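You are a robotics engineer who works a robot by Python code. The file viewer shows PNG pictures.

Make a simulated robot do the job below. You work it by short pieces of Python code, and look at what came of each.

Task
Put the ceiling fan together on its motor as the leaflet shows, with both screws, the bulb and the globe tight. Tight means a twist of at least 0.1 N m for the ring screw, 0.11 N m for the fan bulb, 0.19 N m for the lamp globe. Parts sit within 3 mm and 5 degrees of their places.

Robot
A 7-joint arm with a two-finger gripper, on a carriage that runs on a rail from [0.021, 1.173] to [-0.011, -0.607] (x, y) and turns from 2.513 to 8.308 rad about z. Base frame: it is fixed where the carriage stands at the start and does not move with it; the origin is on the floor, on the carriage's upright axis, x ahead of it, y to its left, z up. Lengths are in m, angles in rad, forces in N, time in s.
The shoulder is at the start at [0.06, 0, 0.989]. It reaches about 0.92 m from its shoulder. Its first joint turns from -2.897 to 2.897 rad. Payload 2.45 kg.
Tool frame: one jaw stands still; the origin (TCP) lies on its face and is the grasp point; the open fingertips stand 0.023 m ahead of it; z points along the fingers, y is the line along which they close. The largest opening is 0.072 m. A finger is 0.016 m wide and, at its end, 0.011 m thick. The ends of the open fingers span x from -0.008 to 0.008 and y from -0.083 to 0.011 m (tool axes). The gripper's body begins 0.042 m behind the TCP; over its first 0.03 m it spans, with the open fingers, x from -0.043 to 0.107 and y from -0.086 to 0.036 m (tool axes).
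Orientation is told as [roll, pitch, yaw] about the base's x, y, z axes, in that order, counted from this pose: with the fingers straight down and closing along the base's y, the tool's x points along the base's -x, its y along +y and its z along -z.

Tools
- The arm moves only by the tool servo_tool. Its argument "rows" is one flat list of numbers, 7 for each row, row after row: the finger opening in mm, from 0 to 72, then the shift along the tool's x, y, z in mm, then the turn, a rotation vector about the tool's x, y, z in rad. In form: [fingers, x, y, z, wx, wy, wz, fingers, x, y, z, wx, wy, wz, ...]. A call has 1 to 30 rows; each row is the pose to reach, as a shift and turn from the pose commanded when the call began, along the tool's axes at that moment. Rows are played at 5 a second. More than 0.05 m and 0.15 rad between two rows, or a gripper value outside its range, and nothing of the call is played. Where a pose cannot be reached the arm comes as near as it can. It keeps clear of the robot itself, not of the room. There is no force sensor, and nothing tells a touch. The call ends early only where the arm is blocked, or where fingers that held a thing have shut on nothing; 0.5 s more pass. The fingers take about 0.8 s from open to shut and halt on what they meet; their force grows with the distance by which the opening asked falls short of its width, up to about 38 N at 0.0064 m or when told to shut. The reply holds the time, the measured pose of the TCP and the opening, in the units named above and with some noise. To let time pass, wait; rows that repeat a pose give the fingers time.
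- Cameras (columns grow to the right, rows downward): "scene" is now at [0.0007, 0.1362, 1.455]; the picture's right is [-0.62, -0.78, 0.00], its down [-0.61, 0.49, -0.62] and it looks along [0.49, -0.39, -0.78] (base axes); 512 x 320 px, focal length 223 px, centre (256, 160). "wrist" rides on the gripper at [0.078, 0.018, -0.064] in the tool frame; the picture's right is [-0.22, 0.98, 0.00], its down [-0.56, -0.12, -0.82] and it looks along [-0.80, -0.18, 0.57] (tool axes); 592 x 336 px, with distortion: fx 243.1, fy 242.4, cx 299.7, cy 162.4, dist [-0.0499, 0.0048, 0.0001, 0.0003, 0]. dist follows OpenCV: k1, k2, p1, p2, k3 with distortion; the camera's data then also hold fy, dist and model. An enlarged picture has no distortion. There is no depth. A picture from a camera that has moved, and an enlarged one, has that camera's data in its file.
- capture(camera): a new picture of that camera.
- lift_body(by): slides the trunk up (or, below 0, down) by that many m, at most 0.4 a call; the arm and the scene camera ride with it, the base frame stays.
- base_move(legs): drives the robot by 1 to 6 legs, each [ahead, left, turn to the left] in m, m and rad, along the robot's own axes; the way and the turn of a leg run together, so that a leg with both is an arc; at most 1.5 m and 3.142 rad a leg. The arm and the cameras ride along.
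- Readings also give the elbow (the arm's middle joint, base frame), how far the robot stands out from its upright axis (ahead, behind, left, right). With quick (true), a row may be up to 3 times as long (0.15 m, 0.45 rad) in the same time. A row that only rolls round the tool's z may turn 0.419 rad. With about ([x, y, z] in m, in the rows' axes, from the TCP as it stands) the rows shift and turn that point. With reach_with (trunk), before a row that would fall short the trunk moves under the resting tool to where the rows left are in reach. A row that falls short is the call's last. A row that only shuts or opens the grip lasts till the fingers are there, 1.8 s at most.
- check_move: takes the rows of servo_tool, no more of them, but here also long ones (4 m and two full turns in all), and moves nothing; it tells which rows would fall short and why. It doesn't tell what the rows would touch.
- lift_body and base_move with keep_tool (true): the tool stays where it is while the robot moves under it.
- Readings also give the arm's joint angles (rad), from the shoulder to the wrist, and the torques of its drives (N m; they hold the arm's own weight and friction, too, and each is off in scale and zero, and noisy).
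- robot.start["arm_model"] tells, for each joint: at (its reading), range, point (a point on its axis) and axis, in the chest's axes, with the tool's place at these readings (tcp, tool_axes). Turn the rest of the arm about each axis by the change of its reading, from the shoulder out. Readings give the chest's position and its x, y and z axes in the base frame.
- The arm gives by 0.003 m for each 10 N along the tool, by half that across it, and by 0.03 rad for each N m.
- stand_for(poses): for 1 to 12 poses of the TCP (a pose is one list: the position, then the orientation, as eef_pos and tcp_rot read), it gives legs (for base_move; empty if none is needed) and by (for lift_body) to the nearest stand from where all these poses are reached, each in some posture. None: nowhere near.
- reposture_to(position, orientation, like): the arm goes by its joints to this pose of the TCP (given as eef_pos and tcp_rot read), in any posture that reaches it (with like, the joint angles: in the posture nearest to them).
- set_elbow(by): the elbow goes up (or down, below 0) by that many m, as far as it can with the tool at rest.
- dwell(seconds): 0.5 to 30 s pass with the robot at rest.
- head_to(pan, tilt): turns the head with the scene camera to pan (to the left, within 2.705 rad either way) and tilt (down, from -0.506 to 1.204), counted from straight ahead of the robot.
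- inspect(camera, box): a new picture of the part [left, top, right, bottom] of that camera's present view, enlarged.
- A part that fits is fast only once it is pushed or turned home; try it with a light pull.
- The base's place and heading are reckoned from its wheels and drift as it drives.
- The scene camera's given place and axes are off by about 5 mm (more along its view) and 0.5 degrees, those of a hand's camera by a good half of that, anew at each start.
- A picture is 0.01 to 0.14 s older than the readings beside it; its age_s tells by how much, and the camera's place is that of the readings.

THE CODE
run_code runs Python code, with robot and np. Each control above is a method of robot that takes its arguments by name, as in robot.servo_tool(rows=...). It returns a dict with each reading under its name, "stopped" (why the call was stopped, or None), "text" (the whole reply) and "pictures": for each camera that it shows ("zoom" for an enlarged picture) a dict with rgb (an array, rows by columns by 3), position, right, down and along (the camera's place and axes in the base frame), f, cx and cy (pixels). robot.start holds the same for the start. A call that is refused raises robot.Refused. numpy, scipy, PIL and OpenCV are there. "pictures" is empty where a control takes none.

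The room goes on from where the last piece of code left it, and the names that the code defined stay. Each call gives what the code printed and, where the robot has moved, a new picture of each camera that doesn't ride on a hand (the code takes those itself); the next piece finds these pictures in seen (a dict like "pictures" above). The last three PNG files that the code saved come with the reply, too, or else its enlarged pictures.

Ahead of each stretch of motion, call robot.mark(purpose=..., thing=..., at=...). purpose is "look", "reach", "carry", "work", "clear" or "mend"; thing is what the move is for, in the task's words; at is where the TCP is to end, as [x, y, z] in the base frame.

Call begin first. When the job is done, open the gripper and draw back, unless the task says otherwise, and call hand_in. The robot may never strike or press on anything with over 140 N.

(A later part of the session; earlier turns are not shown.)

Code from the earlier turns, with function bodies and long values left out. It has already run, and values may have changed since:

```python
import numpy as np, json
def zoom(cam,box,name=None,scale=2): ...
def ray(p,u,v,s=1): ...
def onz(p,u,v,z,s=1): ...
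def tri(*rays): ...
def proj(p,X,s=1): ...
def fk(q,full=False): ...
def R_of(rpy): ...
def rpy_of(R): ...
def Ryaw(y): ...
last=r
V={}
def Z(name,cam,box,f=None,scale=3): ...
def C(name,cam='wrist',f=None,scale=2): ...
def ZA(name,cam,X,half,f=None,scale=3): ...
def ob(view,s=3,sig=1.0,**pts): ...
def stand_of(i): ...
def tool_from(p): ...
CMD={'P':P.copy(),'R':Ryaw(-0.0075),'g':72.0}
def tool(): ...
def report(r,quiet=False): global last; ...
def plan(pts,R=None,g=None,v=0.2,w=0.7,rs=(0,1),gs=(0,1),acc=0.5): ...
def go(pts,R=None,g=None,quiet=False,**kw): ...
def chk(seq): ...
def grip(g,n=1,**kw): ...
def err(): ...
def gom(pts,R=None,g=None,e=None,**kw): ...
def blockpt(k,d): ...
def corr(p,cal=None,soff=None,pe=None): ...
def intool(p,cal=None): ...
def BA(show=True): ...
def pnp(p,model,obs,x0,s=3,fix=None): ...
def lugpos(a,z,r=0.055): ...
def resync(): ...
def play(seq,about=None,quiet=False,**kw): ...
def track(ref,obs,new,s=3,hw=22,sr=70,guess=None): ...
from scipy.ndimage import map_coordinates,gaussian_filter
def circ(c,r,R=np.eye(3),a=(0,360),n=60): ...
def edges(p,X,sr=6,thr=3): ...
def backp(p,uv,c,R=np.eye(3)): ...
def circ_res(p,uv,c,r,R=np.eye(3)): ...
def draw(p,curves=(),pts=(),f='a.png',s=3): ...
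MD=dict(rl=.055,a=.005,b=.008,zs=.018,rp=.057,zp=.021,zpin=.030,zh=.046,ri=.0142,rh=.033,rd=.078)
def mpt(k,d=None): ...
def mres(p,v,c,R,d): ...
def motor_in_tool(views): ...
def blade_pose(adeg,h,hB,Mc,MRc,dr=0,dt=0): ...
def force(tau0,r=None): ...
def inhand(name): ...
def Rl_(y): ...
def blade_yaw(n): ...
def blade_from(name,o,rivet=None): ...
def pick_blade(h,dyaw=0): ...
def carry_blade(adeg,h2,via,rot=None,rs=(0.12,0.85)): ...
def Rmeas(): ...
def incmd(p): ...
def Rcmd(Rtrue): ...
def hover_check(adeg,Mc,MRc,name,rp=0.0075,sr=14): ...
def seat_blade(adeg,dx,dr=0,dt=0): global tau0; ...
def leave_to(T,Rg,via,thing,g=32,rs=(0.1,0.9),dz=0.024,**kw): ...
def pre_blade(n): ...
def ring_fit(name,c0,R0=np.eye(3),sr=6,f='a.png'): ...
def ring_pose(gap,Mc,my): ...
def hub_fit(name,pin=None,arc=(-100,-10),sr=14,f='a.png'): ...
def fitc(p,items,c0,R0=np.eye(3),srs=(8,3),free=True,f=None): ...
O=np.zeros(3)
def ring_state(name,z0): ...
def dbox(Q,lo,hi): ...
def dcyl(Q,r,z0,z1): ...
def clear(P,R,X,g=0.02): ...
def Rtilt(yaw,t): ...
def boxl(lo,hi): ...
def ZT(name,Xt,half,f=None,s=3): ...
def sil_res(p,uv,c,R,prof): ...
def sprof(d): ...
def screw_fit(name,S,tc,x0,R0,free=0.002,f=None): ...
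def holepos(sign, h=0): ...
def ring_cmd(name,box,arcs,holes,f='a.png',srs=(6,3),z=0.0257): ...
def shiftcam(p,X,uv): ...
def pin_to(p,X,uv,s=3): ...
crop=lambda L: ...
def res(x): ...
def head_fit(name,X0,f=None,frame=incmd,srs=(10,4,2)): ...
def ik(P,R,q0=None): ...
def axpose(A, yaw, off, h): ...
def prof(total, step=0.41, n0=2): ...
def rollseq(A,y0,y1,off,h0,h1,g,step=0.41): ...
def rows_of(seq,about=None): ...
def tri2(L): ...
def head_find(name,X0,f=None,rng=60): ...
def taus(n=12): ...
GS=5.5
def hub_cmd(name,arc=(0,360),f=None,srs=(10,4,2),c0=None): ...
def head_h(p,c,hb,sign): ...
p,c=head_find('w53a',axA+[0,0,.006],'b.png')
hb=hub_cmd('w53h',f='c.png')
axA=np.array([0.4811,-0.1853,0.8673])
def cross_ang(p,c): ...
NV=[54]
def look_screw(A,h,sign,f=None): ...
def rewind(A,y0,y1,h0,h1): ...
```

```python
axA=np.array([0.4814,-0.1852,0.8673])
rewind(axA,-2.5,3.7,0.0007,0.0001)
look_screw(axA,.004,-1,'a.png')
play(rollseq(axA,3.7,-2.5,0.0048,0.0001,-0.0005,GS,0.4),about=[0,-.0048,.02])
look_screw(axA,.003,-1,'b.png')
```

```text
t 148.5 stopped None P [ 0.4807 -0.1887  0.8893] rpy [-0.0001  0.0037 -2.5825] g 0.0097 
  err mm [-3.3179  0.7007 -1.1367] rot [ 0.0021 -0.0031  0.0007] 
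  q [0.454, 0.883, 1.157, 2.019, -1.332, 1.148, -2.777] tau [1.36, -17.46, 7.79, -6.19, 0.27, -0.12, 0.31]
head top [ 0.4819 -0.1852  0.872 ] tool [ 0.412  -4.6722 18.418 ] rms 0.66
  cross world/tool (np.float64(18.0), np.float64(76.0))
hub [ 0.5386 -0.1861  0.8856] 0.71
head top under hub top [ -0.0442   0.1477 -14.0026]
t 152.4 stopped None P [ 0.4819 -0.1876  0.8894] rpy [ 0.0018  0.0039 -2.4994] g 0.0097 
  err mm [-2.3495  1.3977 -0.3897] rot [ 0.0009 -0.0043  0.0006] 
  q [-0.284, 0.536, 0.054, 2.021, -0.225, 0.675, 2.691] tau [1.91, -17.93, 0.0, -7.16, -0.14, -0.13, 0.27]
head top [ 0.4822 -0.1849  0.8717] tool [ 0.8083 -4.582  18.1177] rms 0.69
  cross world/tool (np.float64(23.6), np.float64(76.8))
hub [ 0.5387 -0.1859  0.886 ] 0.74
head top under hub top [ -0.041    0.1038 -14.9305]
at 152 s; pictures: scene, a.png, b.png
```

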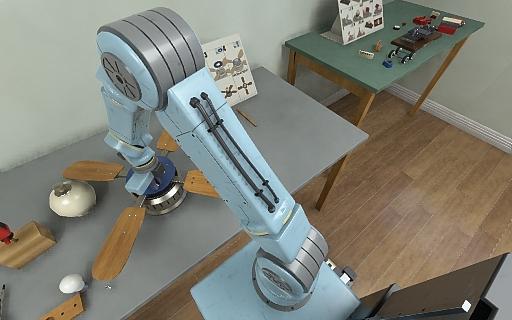

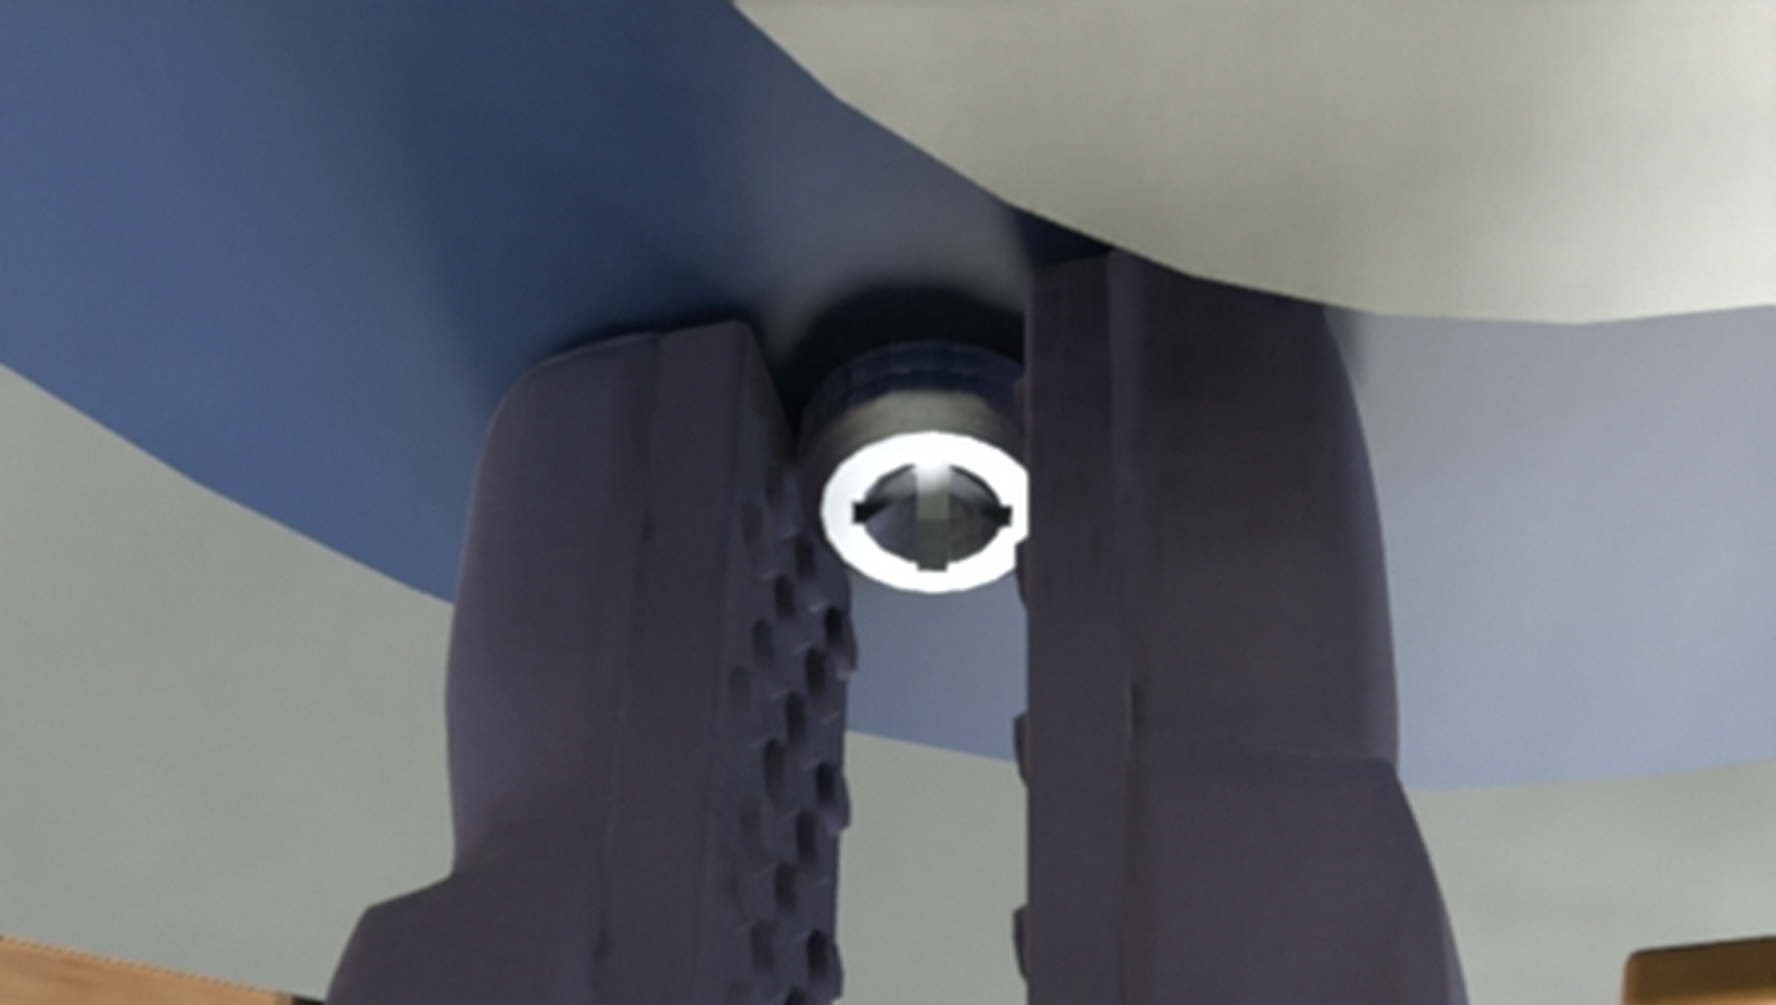

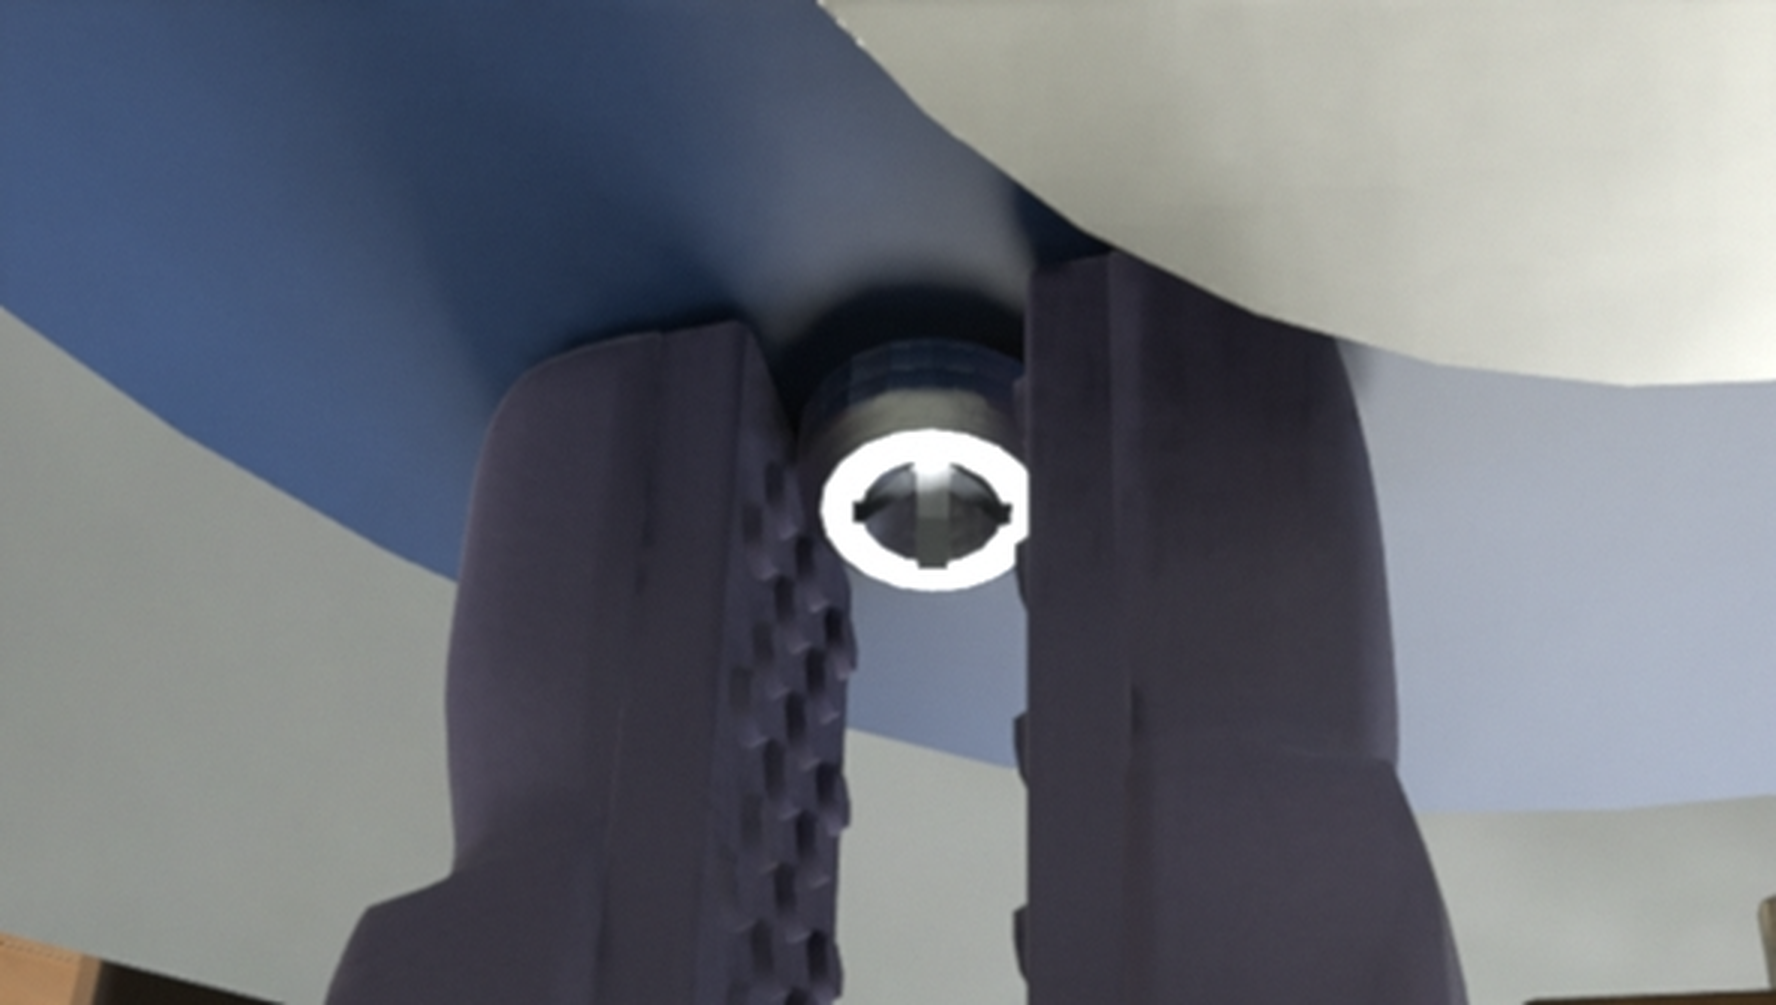

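```python
def look_screw(A,h,sign,f=None,hub=True):
    n='w%d'%NV[0];NV[0]+=1
    ZT(n+'a',np.array([0,-.007,.02]),0.02,f);p,c=head_find(n+'a',A+[0,0,h],rng=30);ca=cross_ang(p,c);print('  cross world/tool',ca)
    if hub: hb=hub_cmd(n+'h');head_h(p,c,hb,sign)
    return ca[1]
rewind(axA,-2.5,3.7,0.0001,-0.0006)
a0=look_screw(axA,.003,-1,'a.png')
def snug(A,ys,hs,a0,sign):
    global YAW
    for i in range(len(ys)-1):
        play(rollseq(A,ys[i],ys[i+1],0.0048,hs[i],hs[i+1],GS,0.4),about=[0,-.0048,.02]);YAW=ys[i+1]
        a=look_screw(A,.003,sign,'b.png',False)
        if abs((a-a0+45)%90-45)>8 or last['joint torques'][6]>0.45 or last['stopped']: break
snug(axA,np.linspace(3.7,-2.5,5),np.linspace(-.0006,-.0013,5),a0,-1)
```

```text
t 159.2 stopped None P [ 0.4833 -0.189   0.8889] rpy [ 0.0021  0.0018 -2.5779] g 0.0097 
  err mm [-0.7212  0.3626 -0.8282] rot [-0.0008 -0.0027  0.0053] 
  q [0.456, 0.89, 1.166, 2.016, -1.346, 1.162, -2.779] tau [1.1, -17.5, 6.97, -5.55, 0.02, -0.26, 0.28]
head top [ 0.4813 -0.1856  0.8706] tool [-0.3792 -4.6537 19.0536] rms 0.82
  cross world/tool (np.float64(23.1), np.float64(80.9))
hub [ 0.5379 -0.1865  0.8851] 0.74
head top under hub top [ -0.0028   0.009  -14.897 ]
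t 160.6 stopped None P [ 0.4766 -0.188   0.8883] rpy [ 0.0027 -0.0036  2.1429] g 0.0097 
  err mm [-0.8296 -0.2031 -1.2394] rot [ 0.0015  0.0043 -0.0071] 
  q [0.394, 0.791, 1.035, 2.033, -1.187, 1.026, -1.258] tau [0.69, -16.48, 6.2, -6.88, 0.05, -0.64, 0.38]
head top [ 0.4808 -0.1842  0.8697] tool [-1.1283 -4.9084 19.8377] rms 0.67
  cross world/tool (np.float64(23.5), np.float64(80.7))
t 162.0 stopped None P [ 0.477  -0.1831  0.8889] rpy [0.0039 0.0072 0.5986] g 0.0097 
  err mm [-1.7073 -1.8426 -0.4293] rot [-0.0008  0.0081 -0.0014] 
  q [0.232, 0.672, 0.791, 2.023, -0.934, 0.873, 0.162] tau [1.21, -18.47, 4.65, -9.35, -0.24, -0.63, 0.32]
head top [ 0.4835 -0.1843  0.8681] tool [-2.3928 -5.2975 21.2005] rms 0.79
  cross world/tool (np.float64(21.2), np.float64(77.0))
t 163.5 stopped None P [ 0.4831 -0.1814  0.8892] rpy [-0.      0.0048 -0.9576] g 0.0097 
  err mm [-2.224   0.9867  0.0041] rot [ 0.0039  0.0028 -0.0076] 
  q [0.016, 0.586, 0.473, 2.005, -0.62, 0.752, 1.489] tau [2.74, -17.03, 1.9, -7.72, -0.18, -0.14, 0.35]
head top [ 0.4805 -0.1845  0.87  ] tool [ 1.0268 -5.1618 19.2204] rms 0.89
  cross world/tool (np.float64(83.5), np.float64(48.3))
at 163 s; pictures: scene, a.png, b.png
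```

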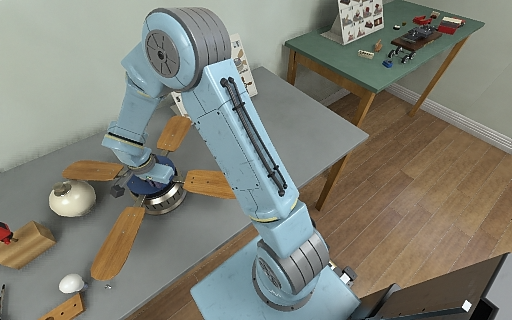

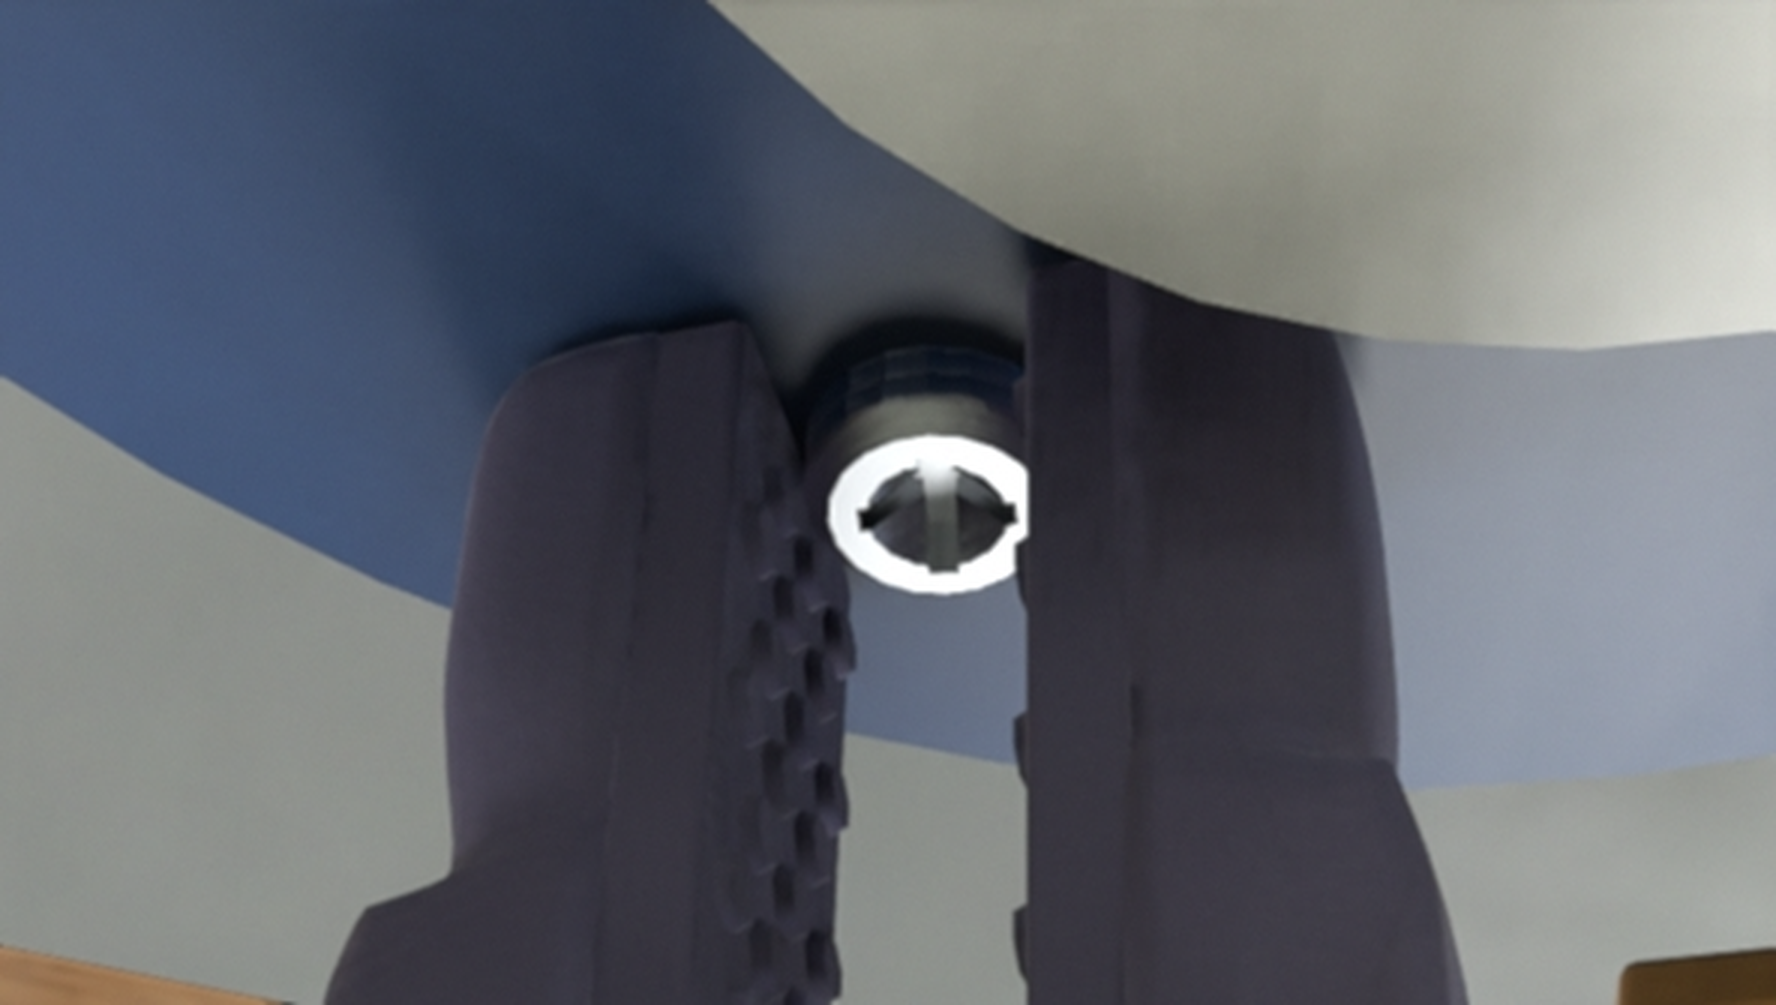

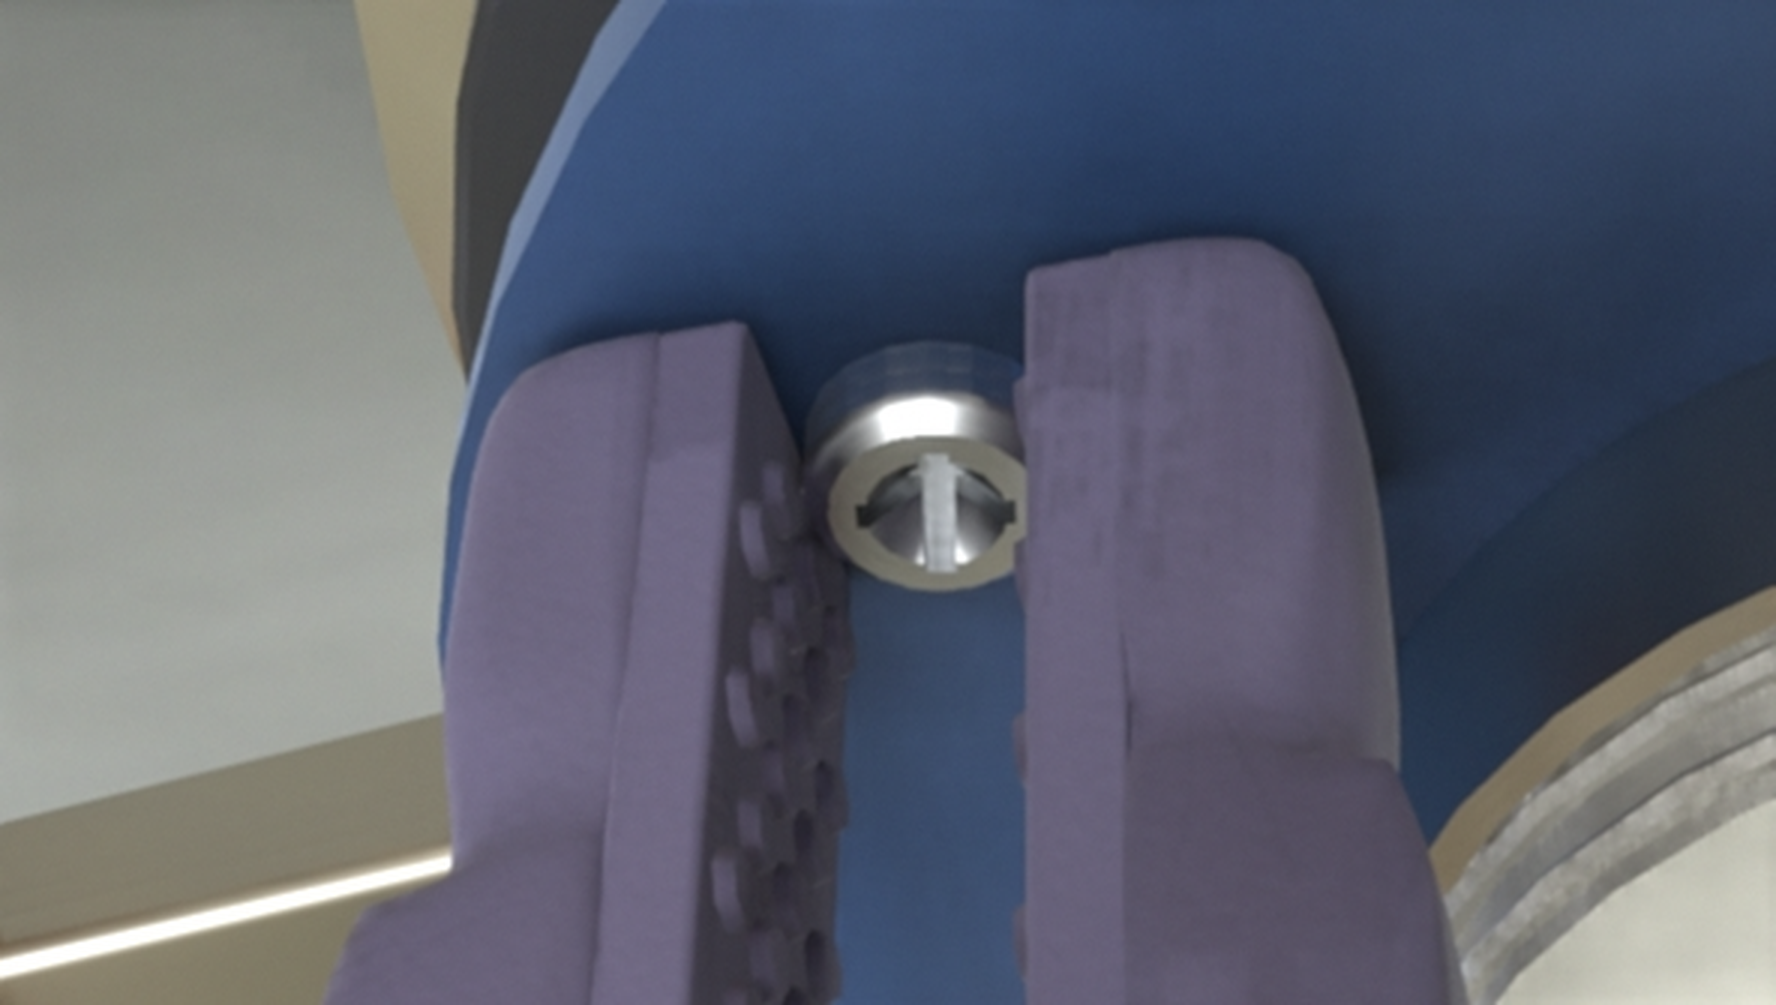

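```python
play(rollseq(axA,YAW,-2.05,0.0048,-.0011,-.0013,GS,0.4),about=[0,-.0048,.02]);YAW=-2.05
look_screw(axA,.003,-1,'b.png')
```

```text
t 164.6 stopped None P [ 0.4834 -0.1877  0.888 ] rpy [ 0.0025  0.0039 -2.0549] g 0.0097 
  err mm [-2.2963 -0.2823 -1.0006] rot [ 0.0023 -0.0041 -0.0049] 
  q [-0.18, 0.543, 0.195, 2.011, -0.354, 0.695, 2.358] tau [3.1, -17.85, -0.68, -6.24, -0.25, 0.23, 0.32]
head top [ 0.4817 -0.1852  0.8701] tool [ 0.0106 -4.5725 18.8905] rms 0.85
  cross world/tool (np.float64(52.7), np.float64(80.5))
hub [ 0.5382 -0.1867  0.8853] 0.65
head top under hub top [ -0.1111   0.1029 -16.1082]
at 165 s; pictures: scene, b.png
```

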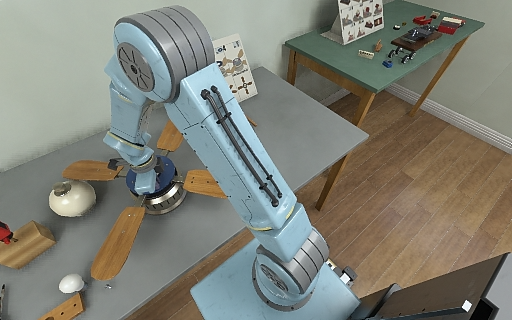

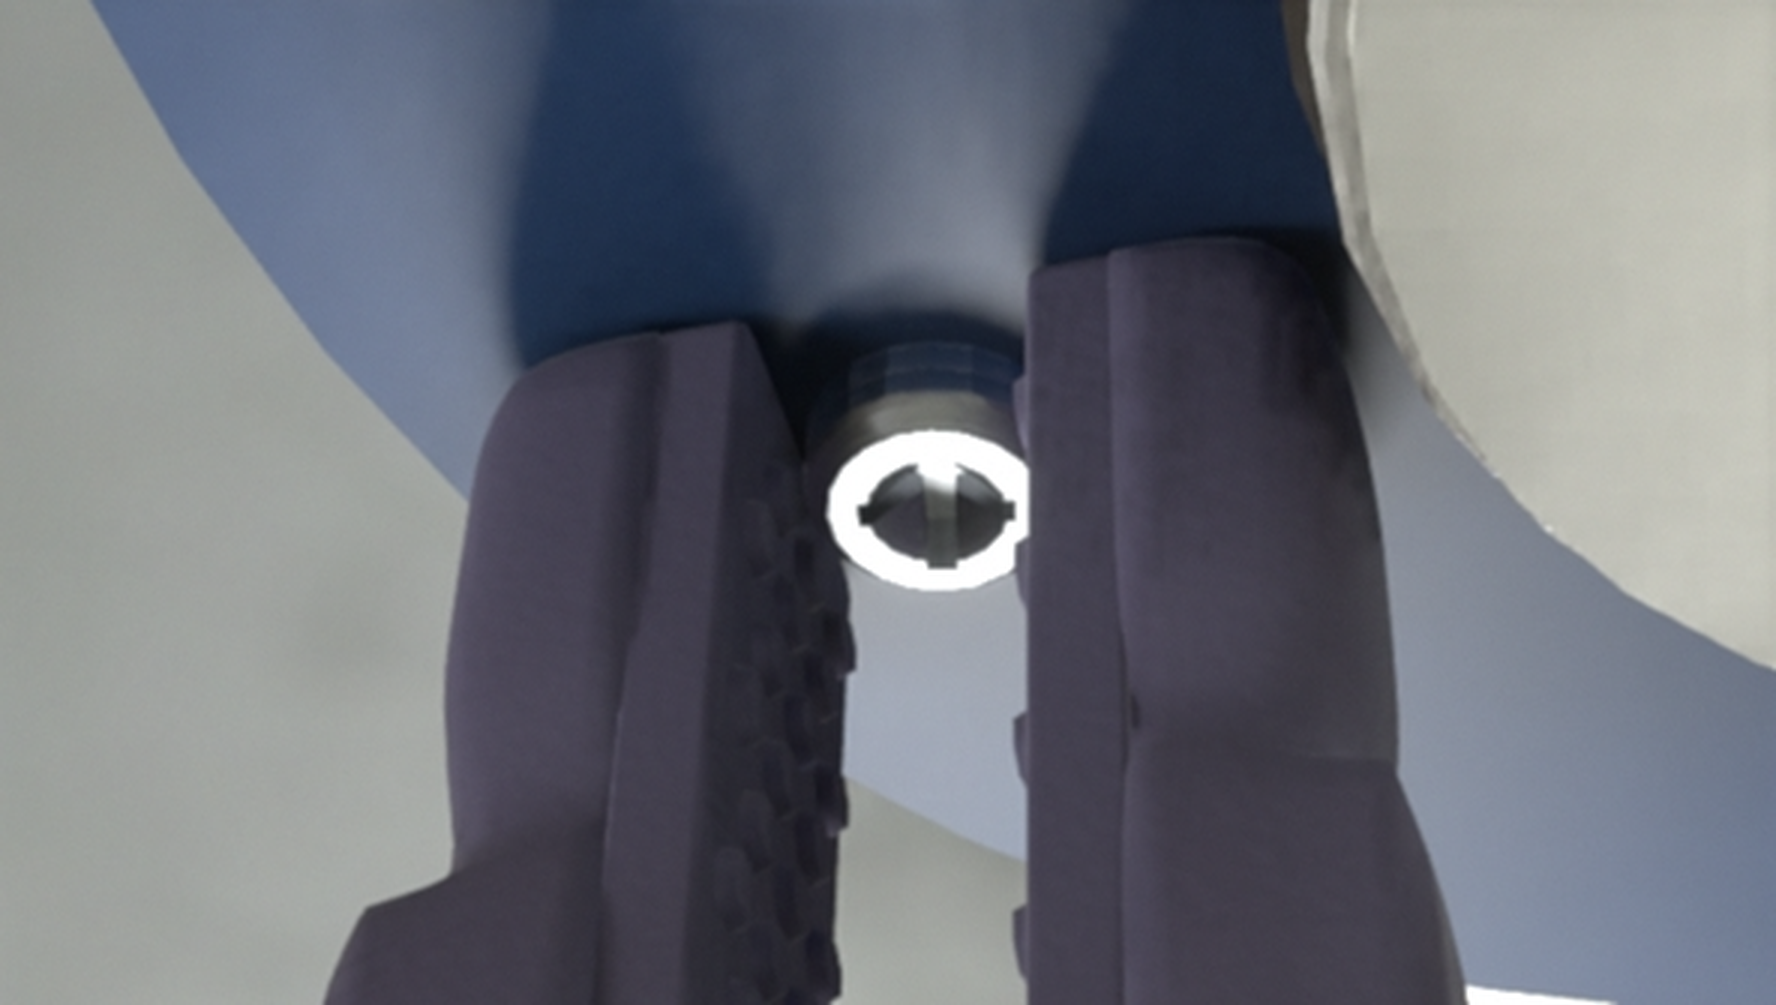

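```python
play(rollseq(axA,YAW,-2.72,0.0048,-.0013,-.0014,GS,0.4),about=[0,-.0048,.02]);YAW=-2.72
look_screw(axA,.003,-1,'b.png')
```

```text
t 165.3 stopped None P [ 0.4825 -0.1895  0.889 ] rpy [ 0.0021 -0.0003 -2.7235] g 0.0097 
  err mm [-0.8354  0.1109  0.1429] rot [-0.002  -0.0005 -0.0035] 
  q [-0.37, 0.536, -0.056, 2.018, -0.124, 0.686, 2.817] tau [2.54, -17.37, -1.61, -6.64, -0.27, -0.01, 0.34]
head top [ 0.4808 -0.1855  0.8693] tool [-0.7088 -4.7863 19.6173] rms 0.72
  cross world/tool (np.float64(14.2), np.float64(80.2))
hub [ 0.5377 -0.1863  0.8851] 0.66
head top under hub top [ -0.0161   0.1024 -15.8897]
at 165 s; pictures: scene, b.png
```

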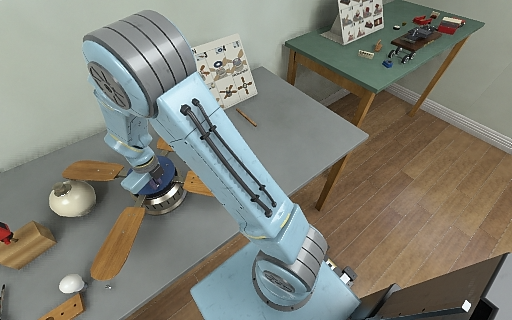

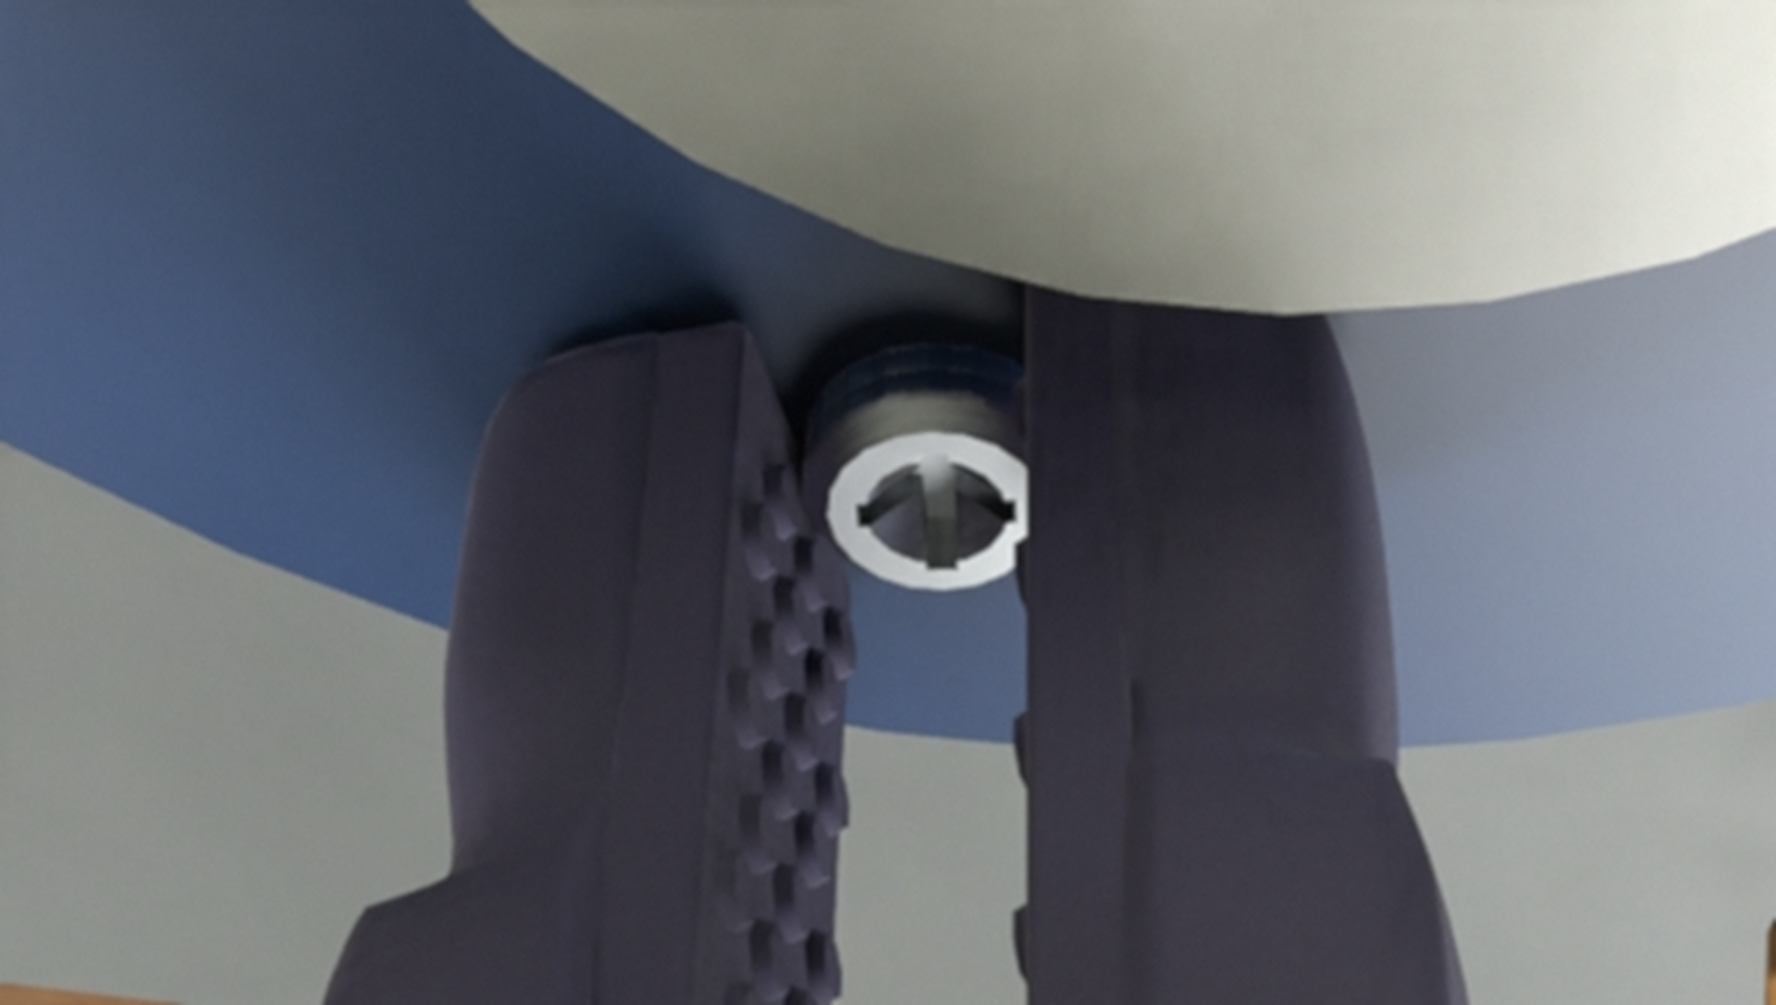

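```python
def cross_ang(p,c):
    I=gaussian_filter(p['rgb'].astype(float).mean(2),0.5);t=np.radians(np.arange(0,360,2));s=0
    for r in (.0030,.0031):
        u=proj(p,c+np.stack([np.cos(t),np.sin(t),0*t],1)*r);v=map_coordinates(I,[u[:,1]-.5,u[:,0]-.5],order=1)
        s=s+(np.abs(np.median(v)-v)*np.exp(4j*t)).sum()
    a=np.degrees(np.angle(s)/4);return round(a%90,1),round((a-np.degrees(rpy_of(Rmeas())[2]))%90,1)
rewind(axA,-2.72,2.2,-0.0006,-0.0014)
a0=look_screw(axA,.002,-1,'a.png',False)
snug(axA,np.linspace(2.2,-2.6,5),np.linspace(-.0014,-.0016,5),a0,-1)
```

```text
t 171.3 stopped None P [ 0.4761 -0.1876  0.8879] rpy [0.0032 0.0033 2.202 ] g 0.0097 
  err mm [-1.3776  0.498  -0.9614] rot [-0.0045  0.0007  0.002 ] 
  q [0.356, 0.752, 0.97, 2.037, -1.127, 0.976, -1.337] tau [0.84, -17.02, 5.08, -5.98, 0.09, -0.2, 0.33]
head top [ 0.4816 -0.1861  0.8698] tool [ 0.7841 -4.5655 19.0561] rms 0.59
  cross world/tool (np.float64(13.1), np.float64(66.9))
t 172.7 stopped None P [ 0.4757 -0.1823  0.8883] rpy [ 0.0044 -0.0056  0.9992] g 0.0097 
  err mm [-1.651   0.3037 -0.5347] rot [ 0.0071  0.0007 -0.0008] 
  q [0.227, 0.66, 0.773, 2.033, -0.911, 0.845, -0.244] tau [1.58, -17.97, 3.75, -6.72, 0.05, 0.21, 0.34]
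head top [ 0.4816 -0.1849  0.8685] tool [-0.2849 -4.8843 20.316 ] rms 0.54
  cross world/tool (np.float64(41.6), np.float64(74.3))
t 174.2 stopped None P [ 0.4807 -0.1803  0.8881] rpy [-0.0018 -0.0001 -0.2047] g 0.0097 
  err mm [-1.6755  0.201  -0.7071] rot [-0.0018  0.0003 -0.0047] 
  q [0.045, 0.595, 0.524, 2.014, -0.679, 0.763, 0.789] tau [2.44, -17.14, 1.94, -7.64, -0.12, -0.02, 0.43]
head top [ 0.4826 -0.1857  0.8684] tool [-1.2702 -5.0292 20.4159] rms 0.69
  cross world/tool (np.float64(20.7), np.float64(32.3))
at 174 s; pictures: scene, a.png, b.png
```

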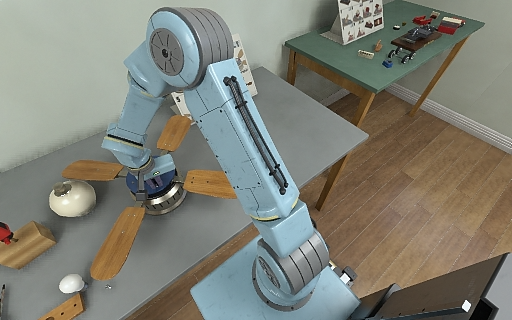

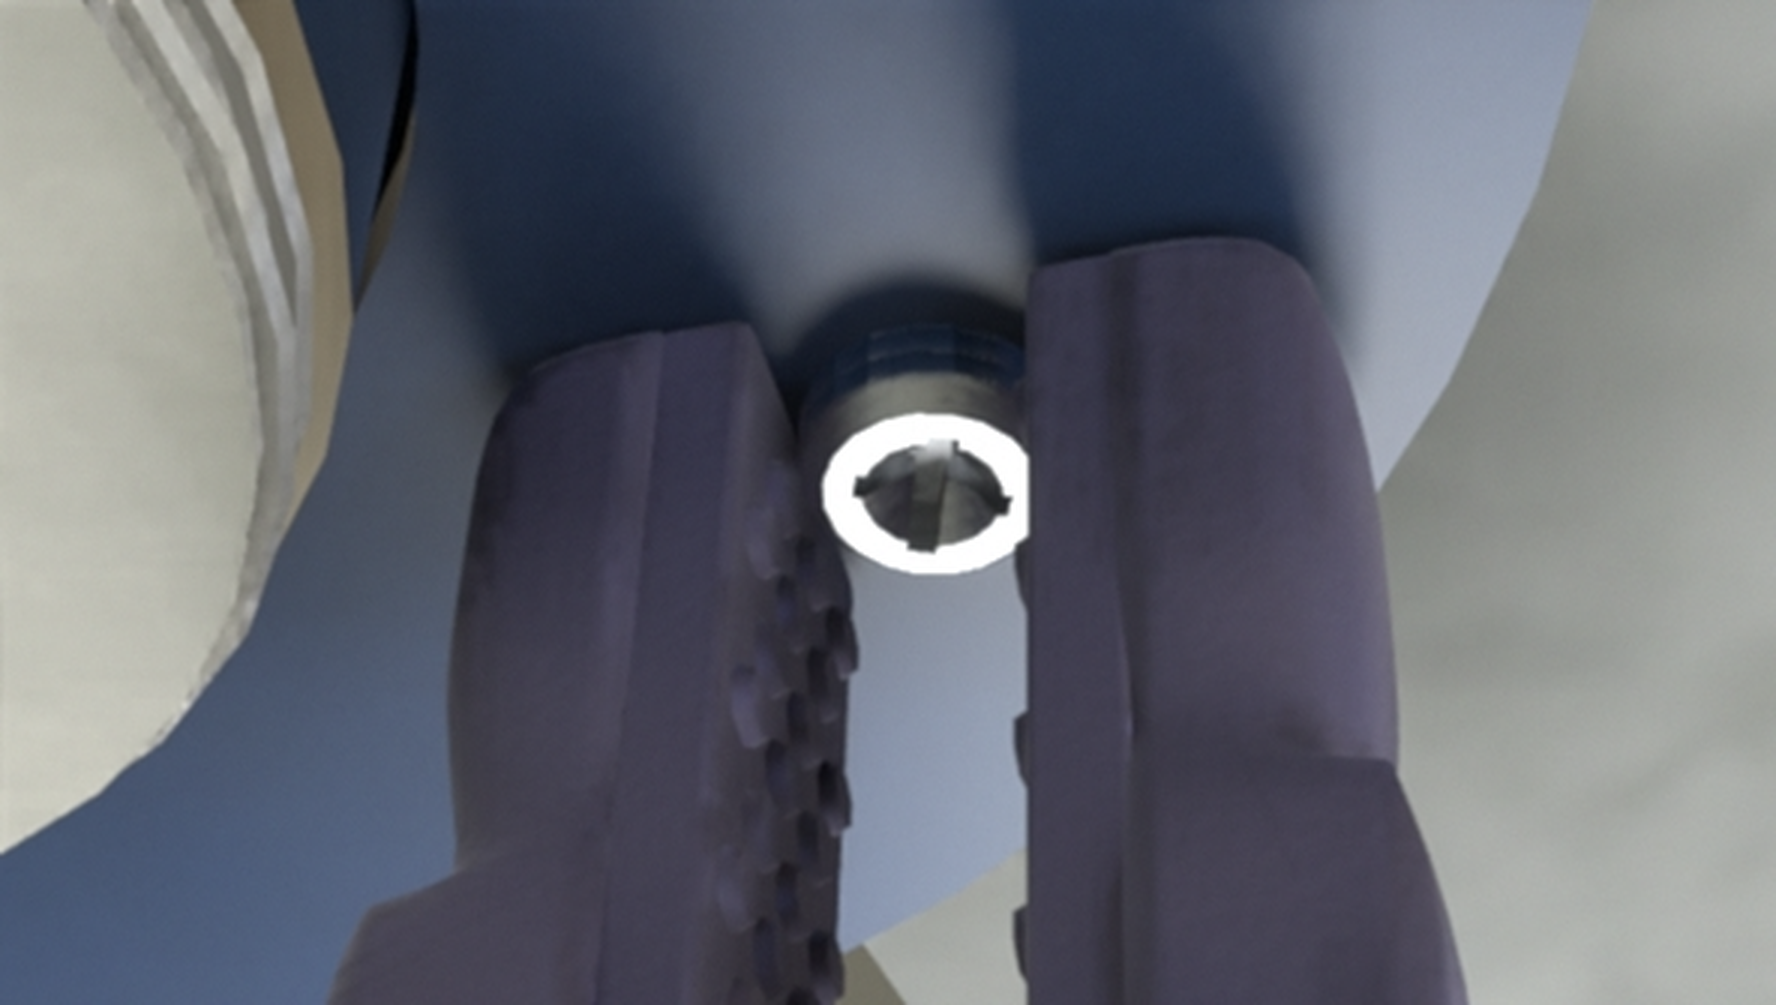

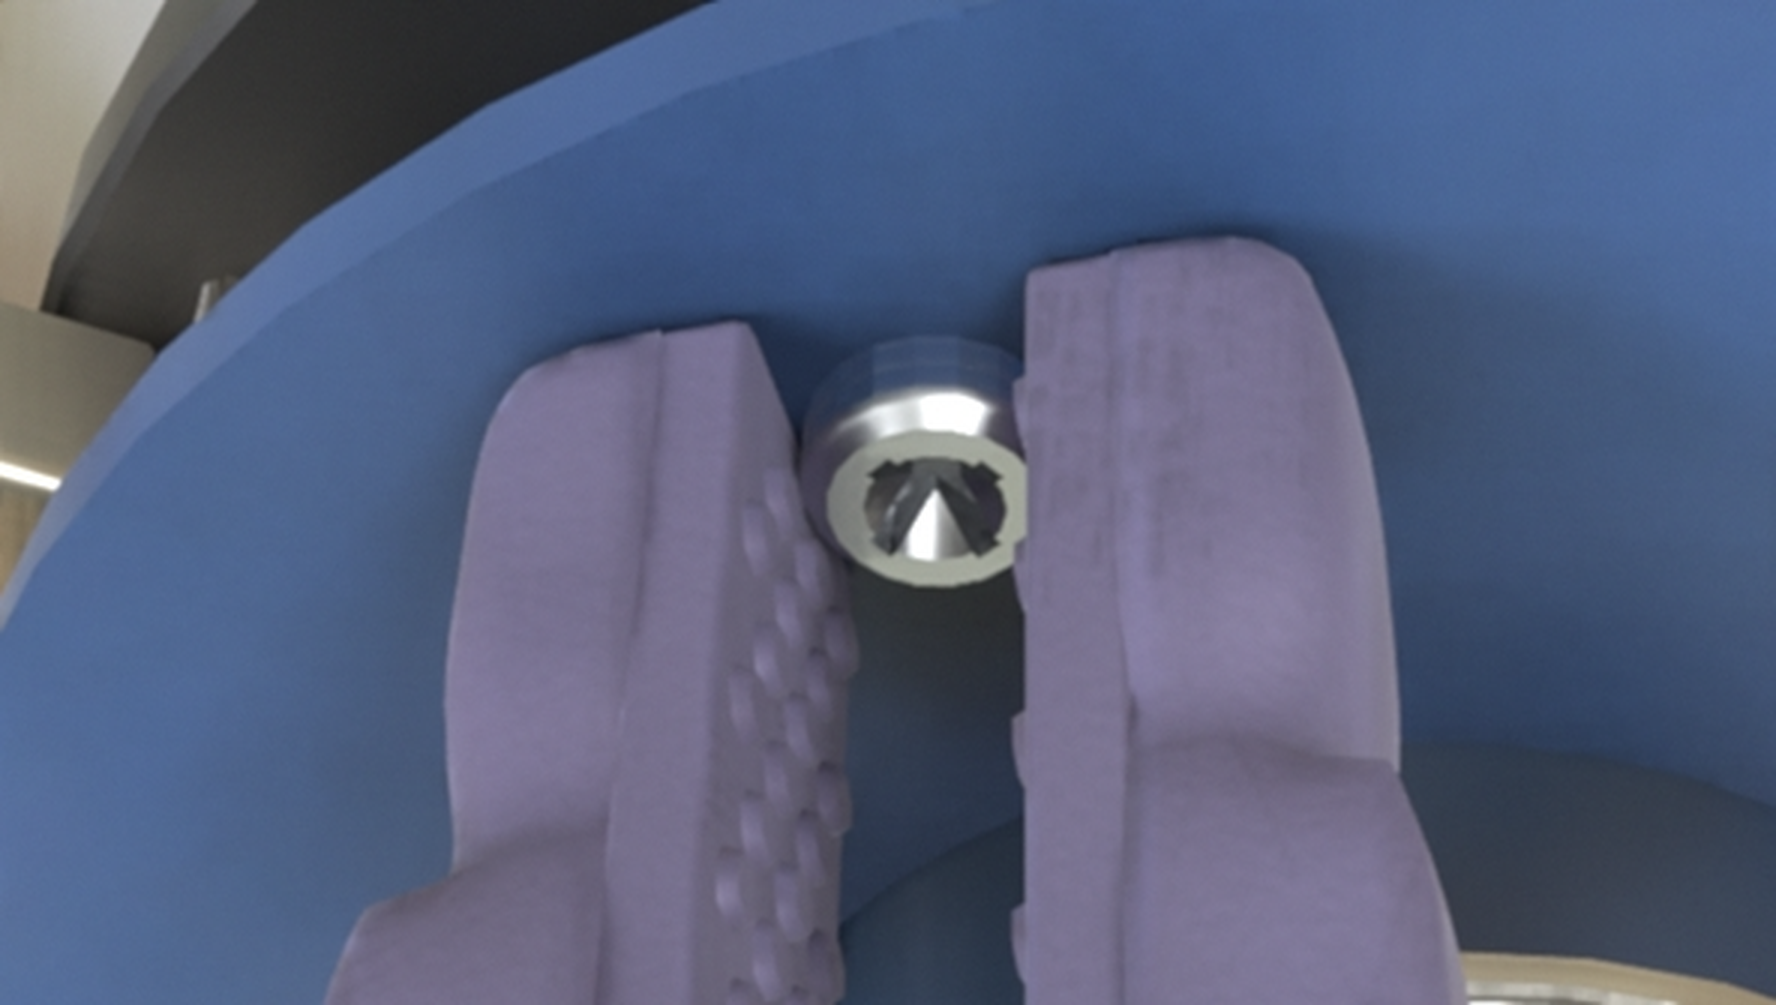

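```python
P0,R0=axpose(axA,YAW,.0048,-.0013)
play([(P0,R0,0)]+rollseq(axA,YAW,YAW-0.75,0.0048,-.0013,-.0013,0,0.2),about=[0,-.0048,.02]);YAW-=0.75
look_screw(axA,.002,-1,'b.png',False)
for i in range(3):
    r=robot.dwell(seconds=0.5);print(r['joint torques'],r['tcp_rot'])
C('w70','wrist','a.png')
```

```text
t 175.8 stopped None P [ 0.4839 -0.1826  0.8889] rpy [ 0.0015  0.0026 -0.9479] g 0.0097 
  err mm [-1.4388 -0.1683 -0.0792] rot [0.003  0.0003 0.0021] 
  q [-0.075, 0.564, 0.347, 2.007, -0.499, 0.721, 1.382] tau [1.46, -18.35, 1.76, -5.86, 0.16, 0.46, 0.42]
head top [ 0.4795 -0.1811  0.8721] tool [ 4.468  -3.9993 16.8945] rms 0.99
  cross world/tool (np.float64(33.3), np.float64(87.5))
[1.8, -18.17, 1.82, -6.23, 0.2, 0.65, 0.32] [0.002, 0.0, -0.95]
[1.79, -17.99, 1.75, -5.89, 0.17, 0.66, 0.3] [0.002, 0.0, -0.95]
[1.91, -17.99, 2.02, -6.09, 0.11, 0.57, 0.35] [0.002, 0.0, -0.95]
at 177 s; pictures: scene, b.png, a.png
```

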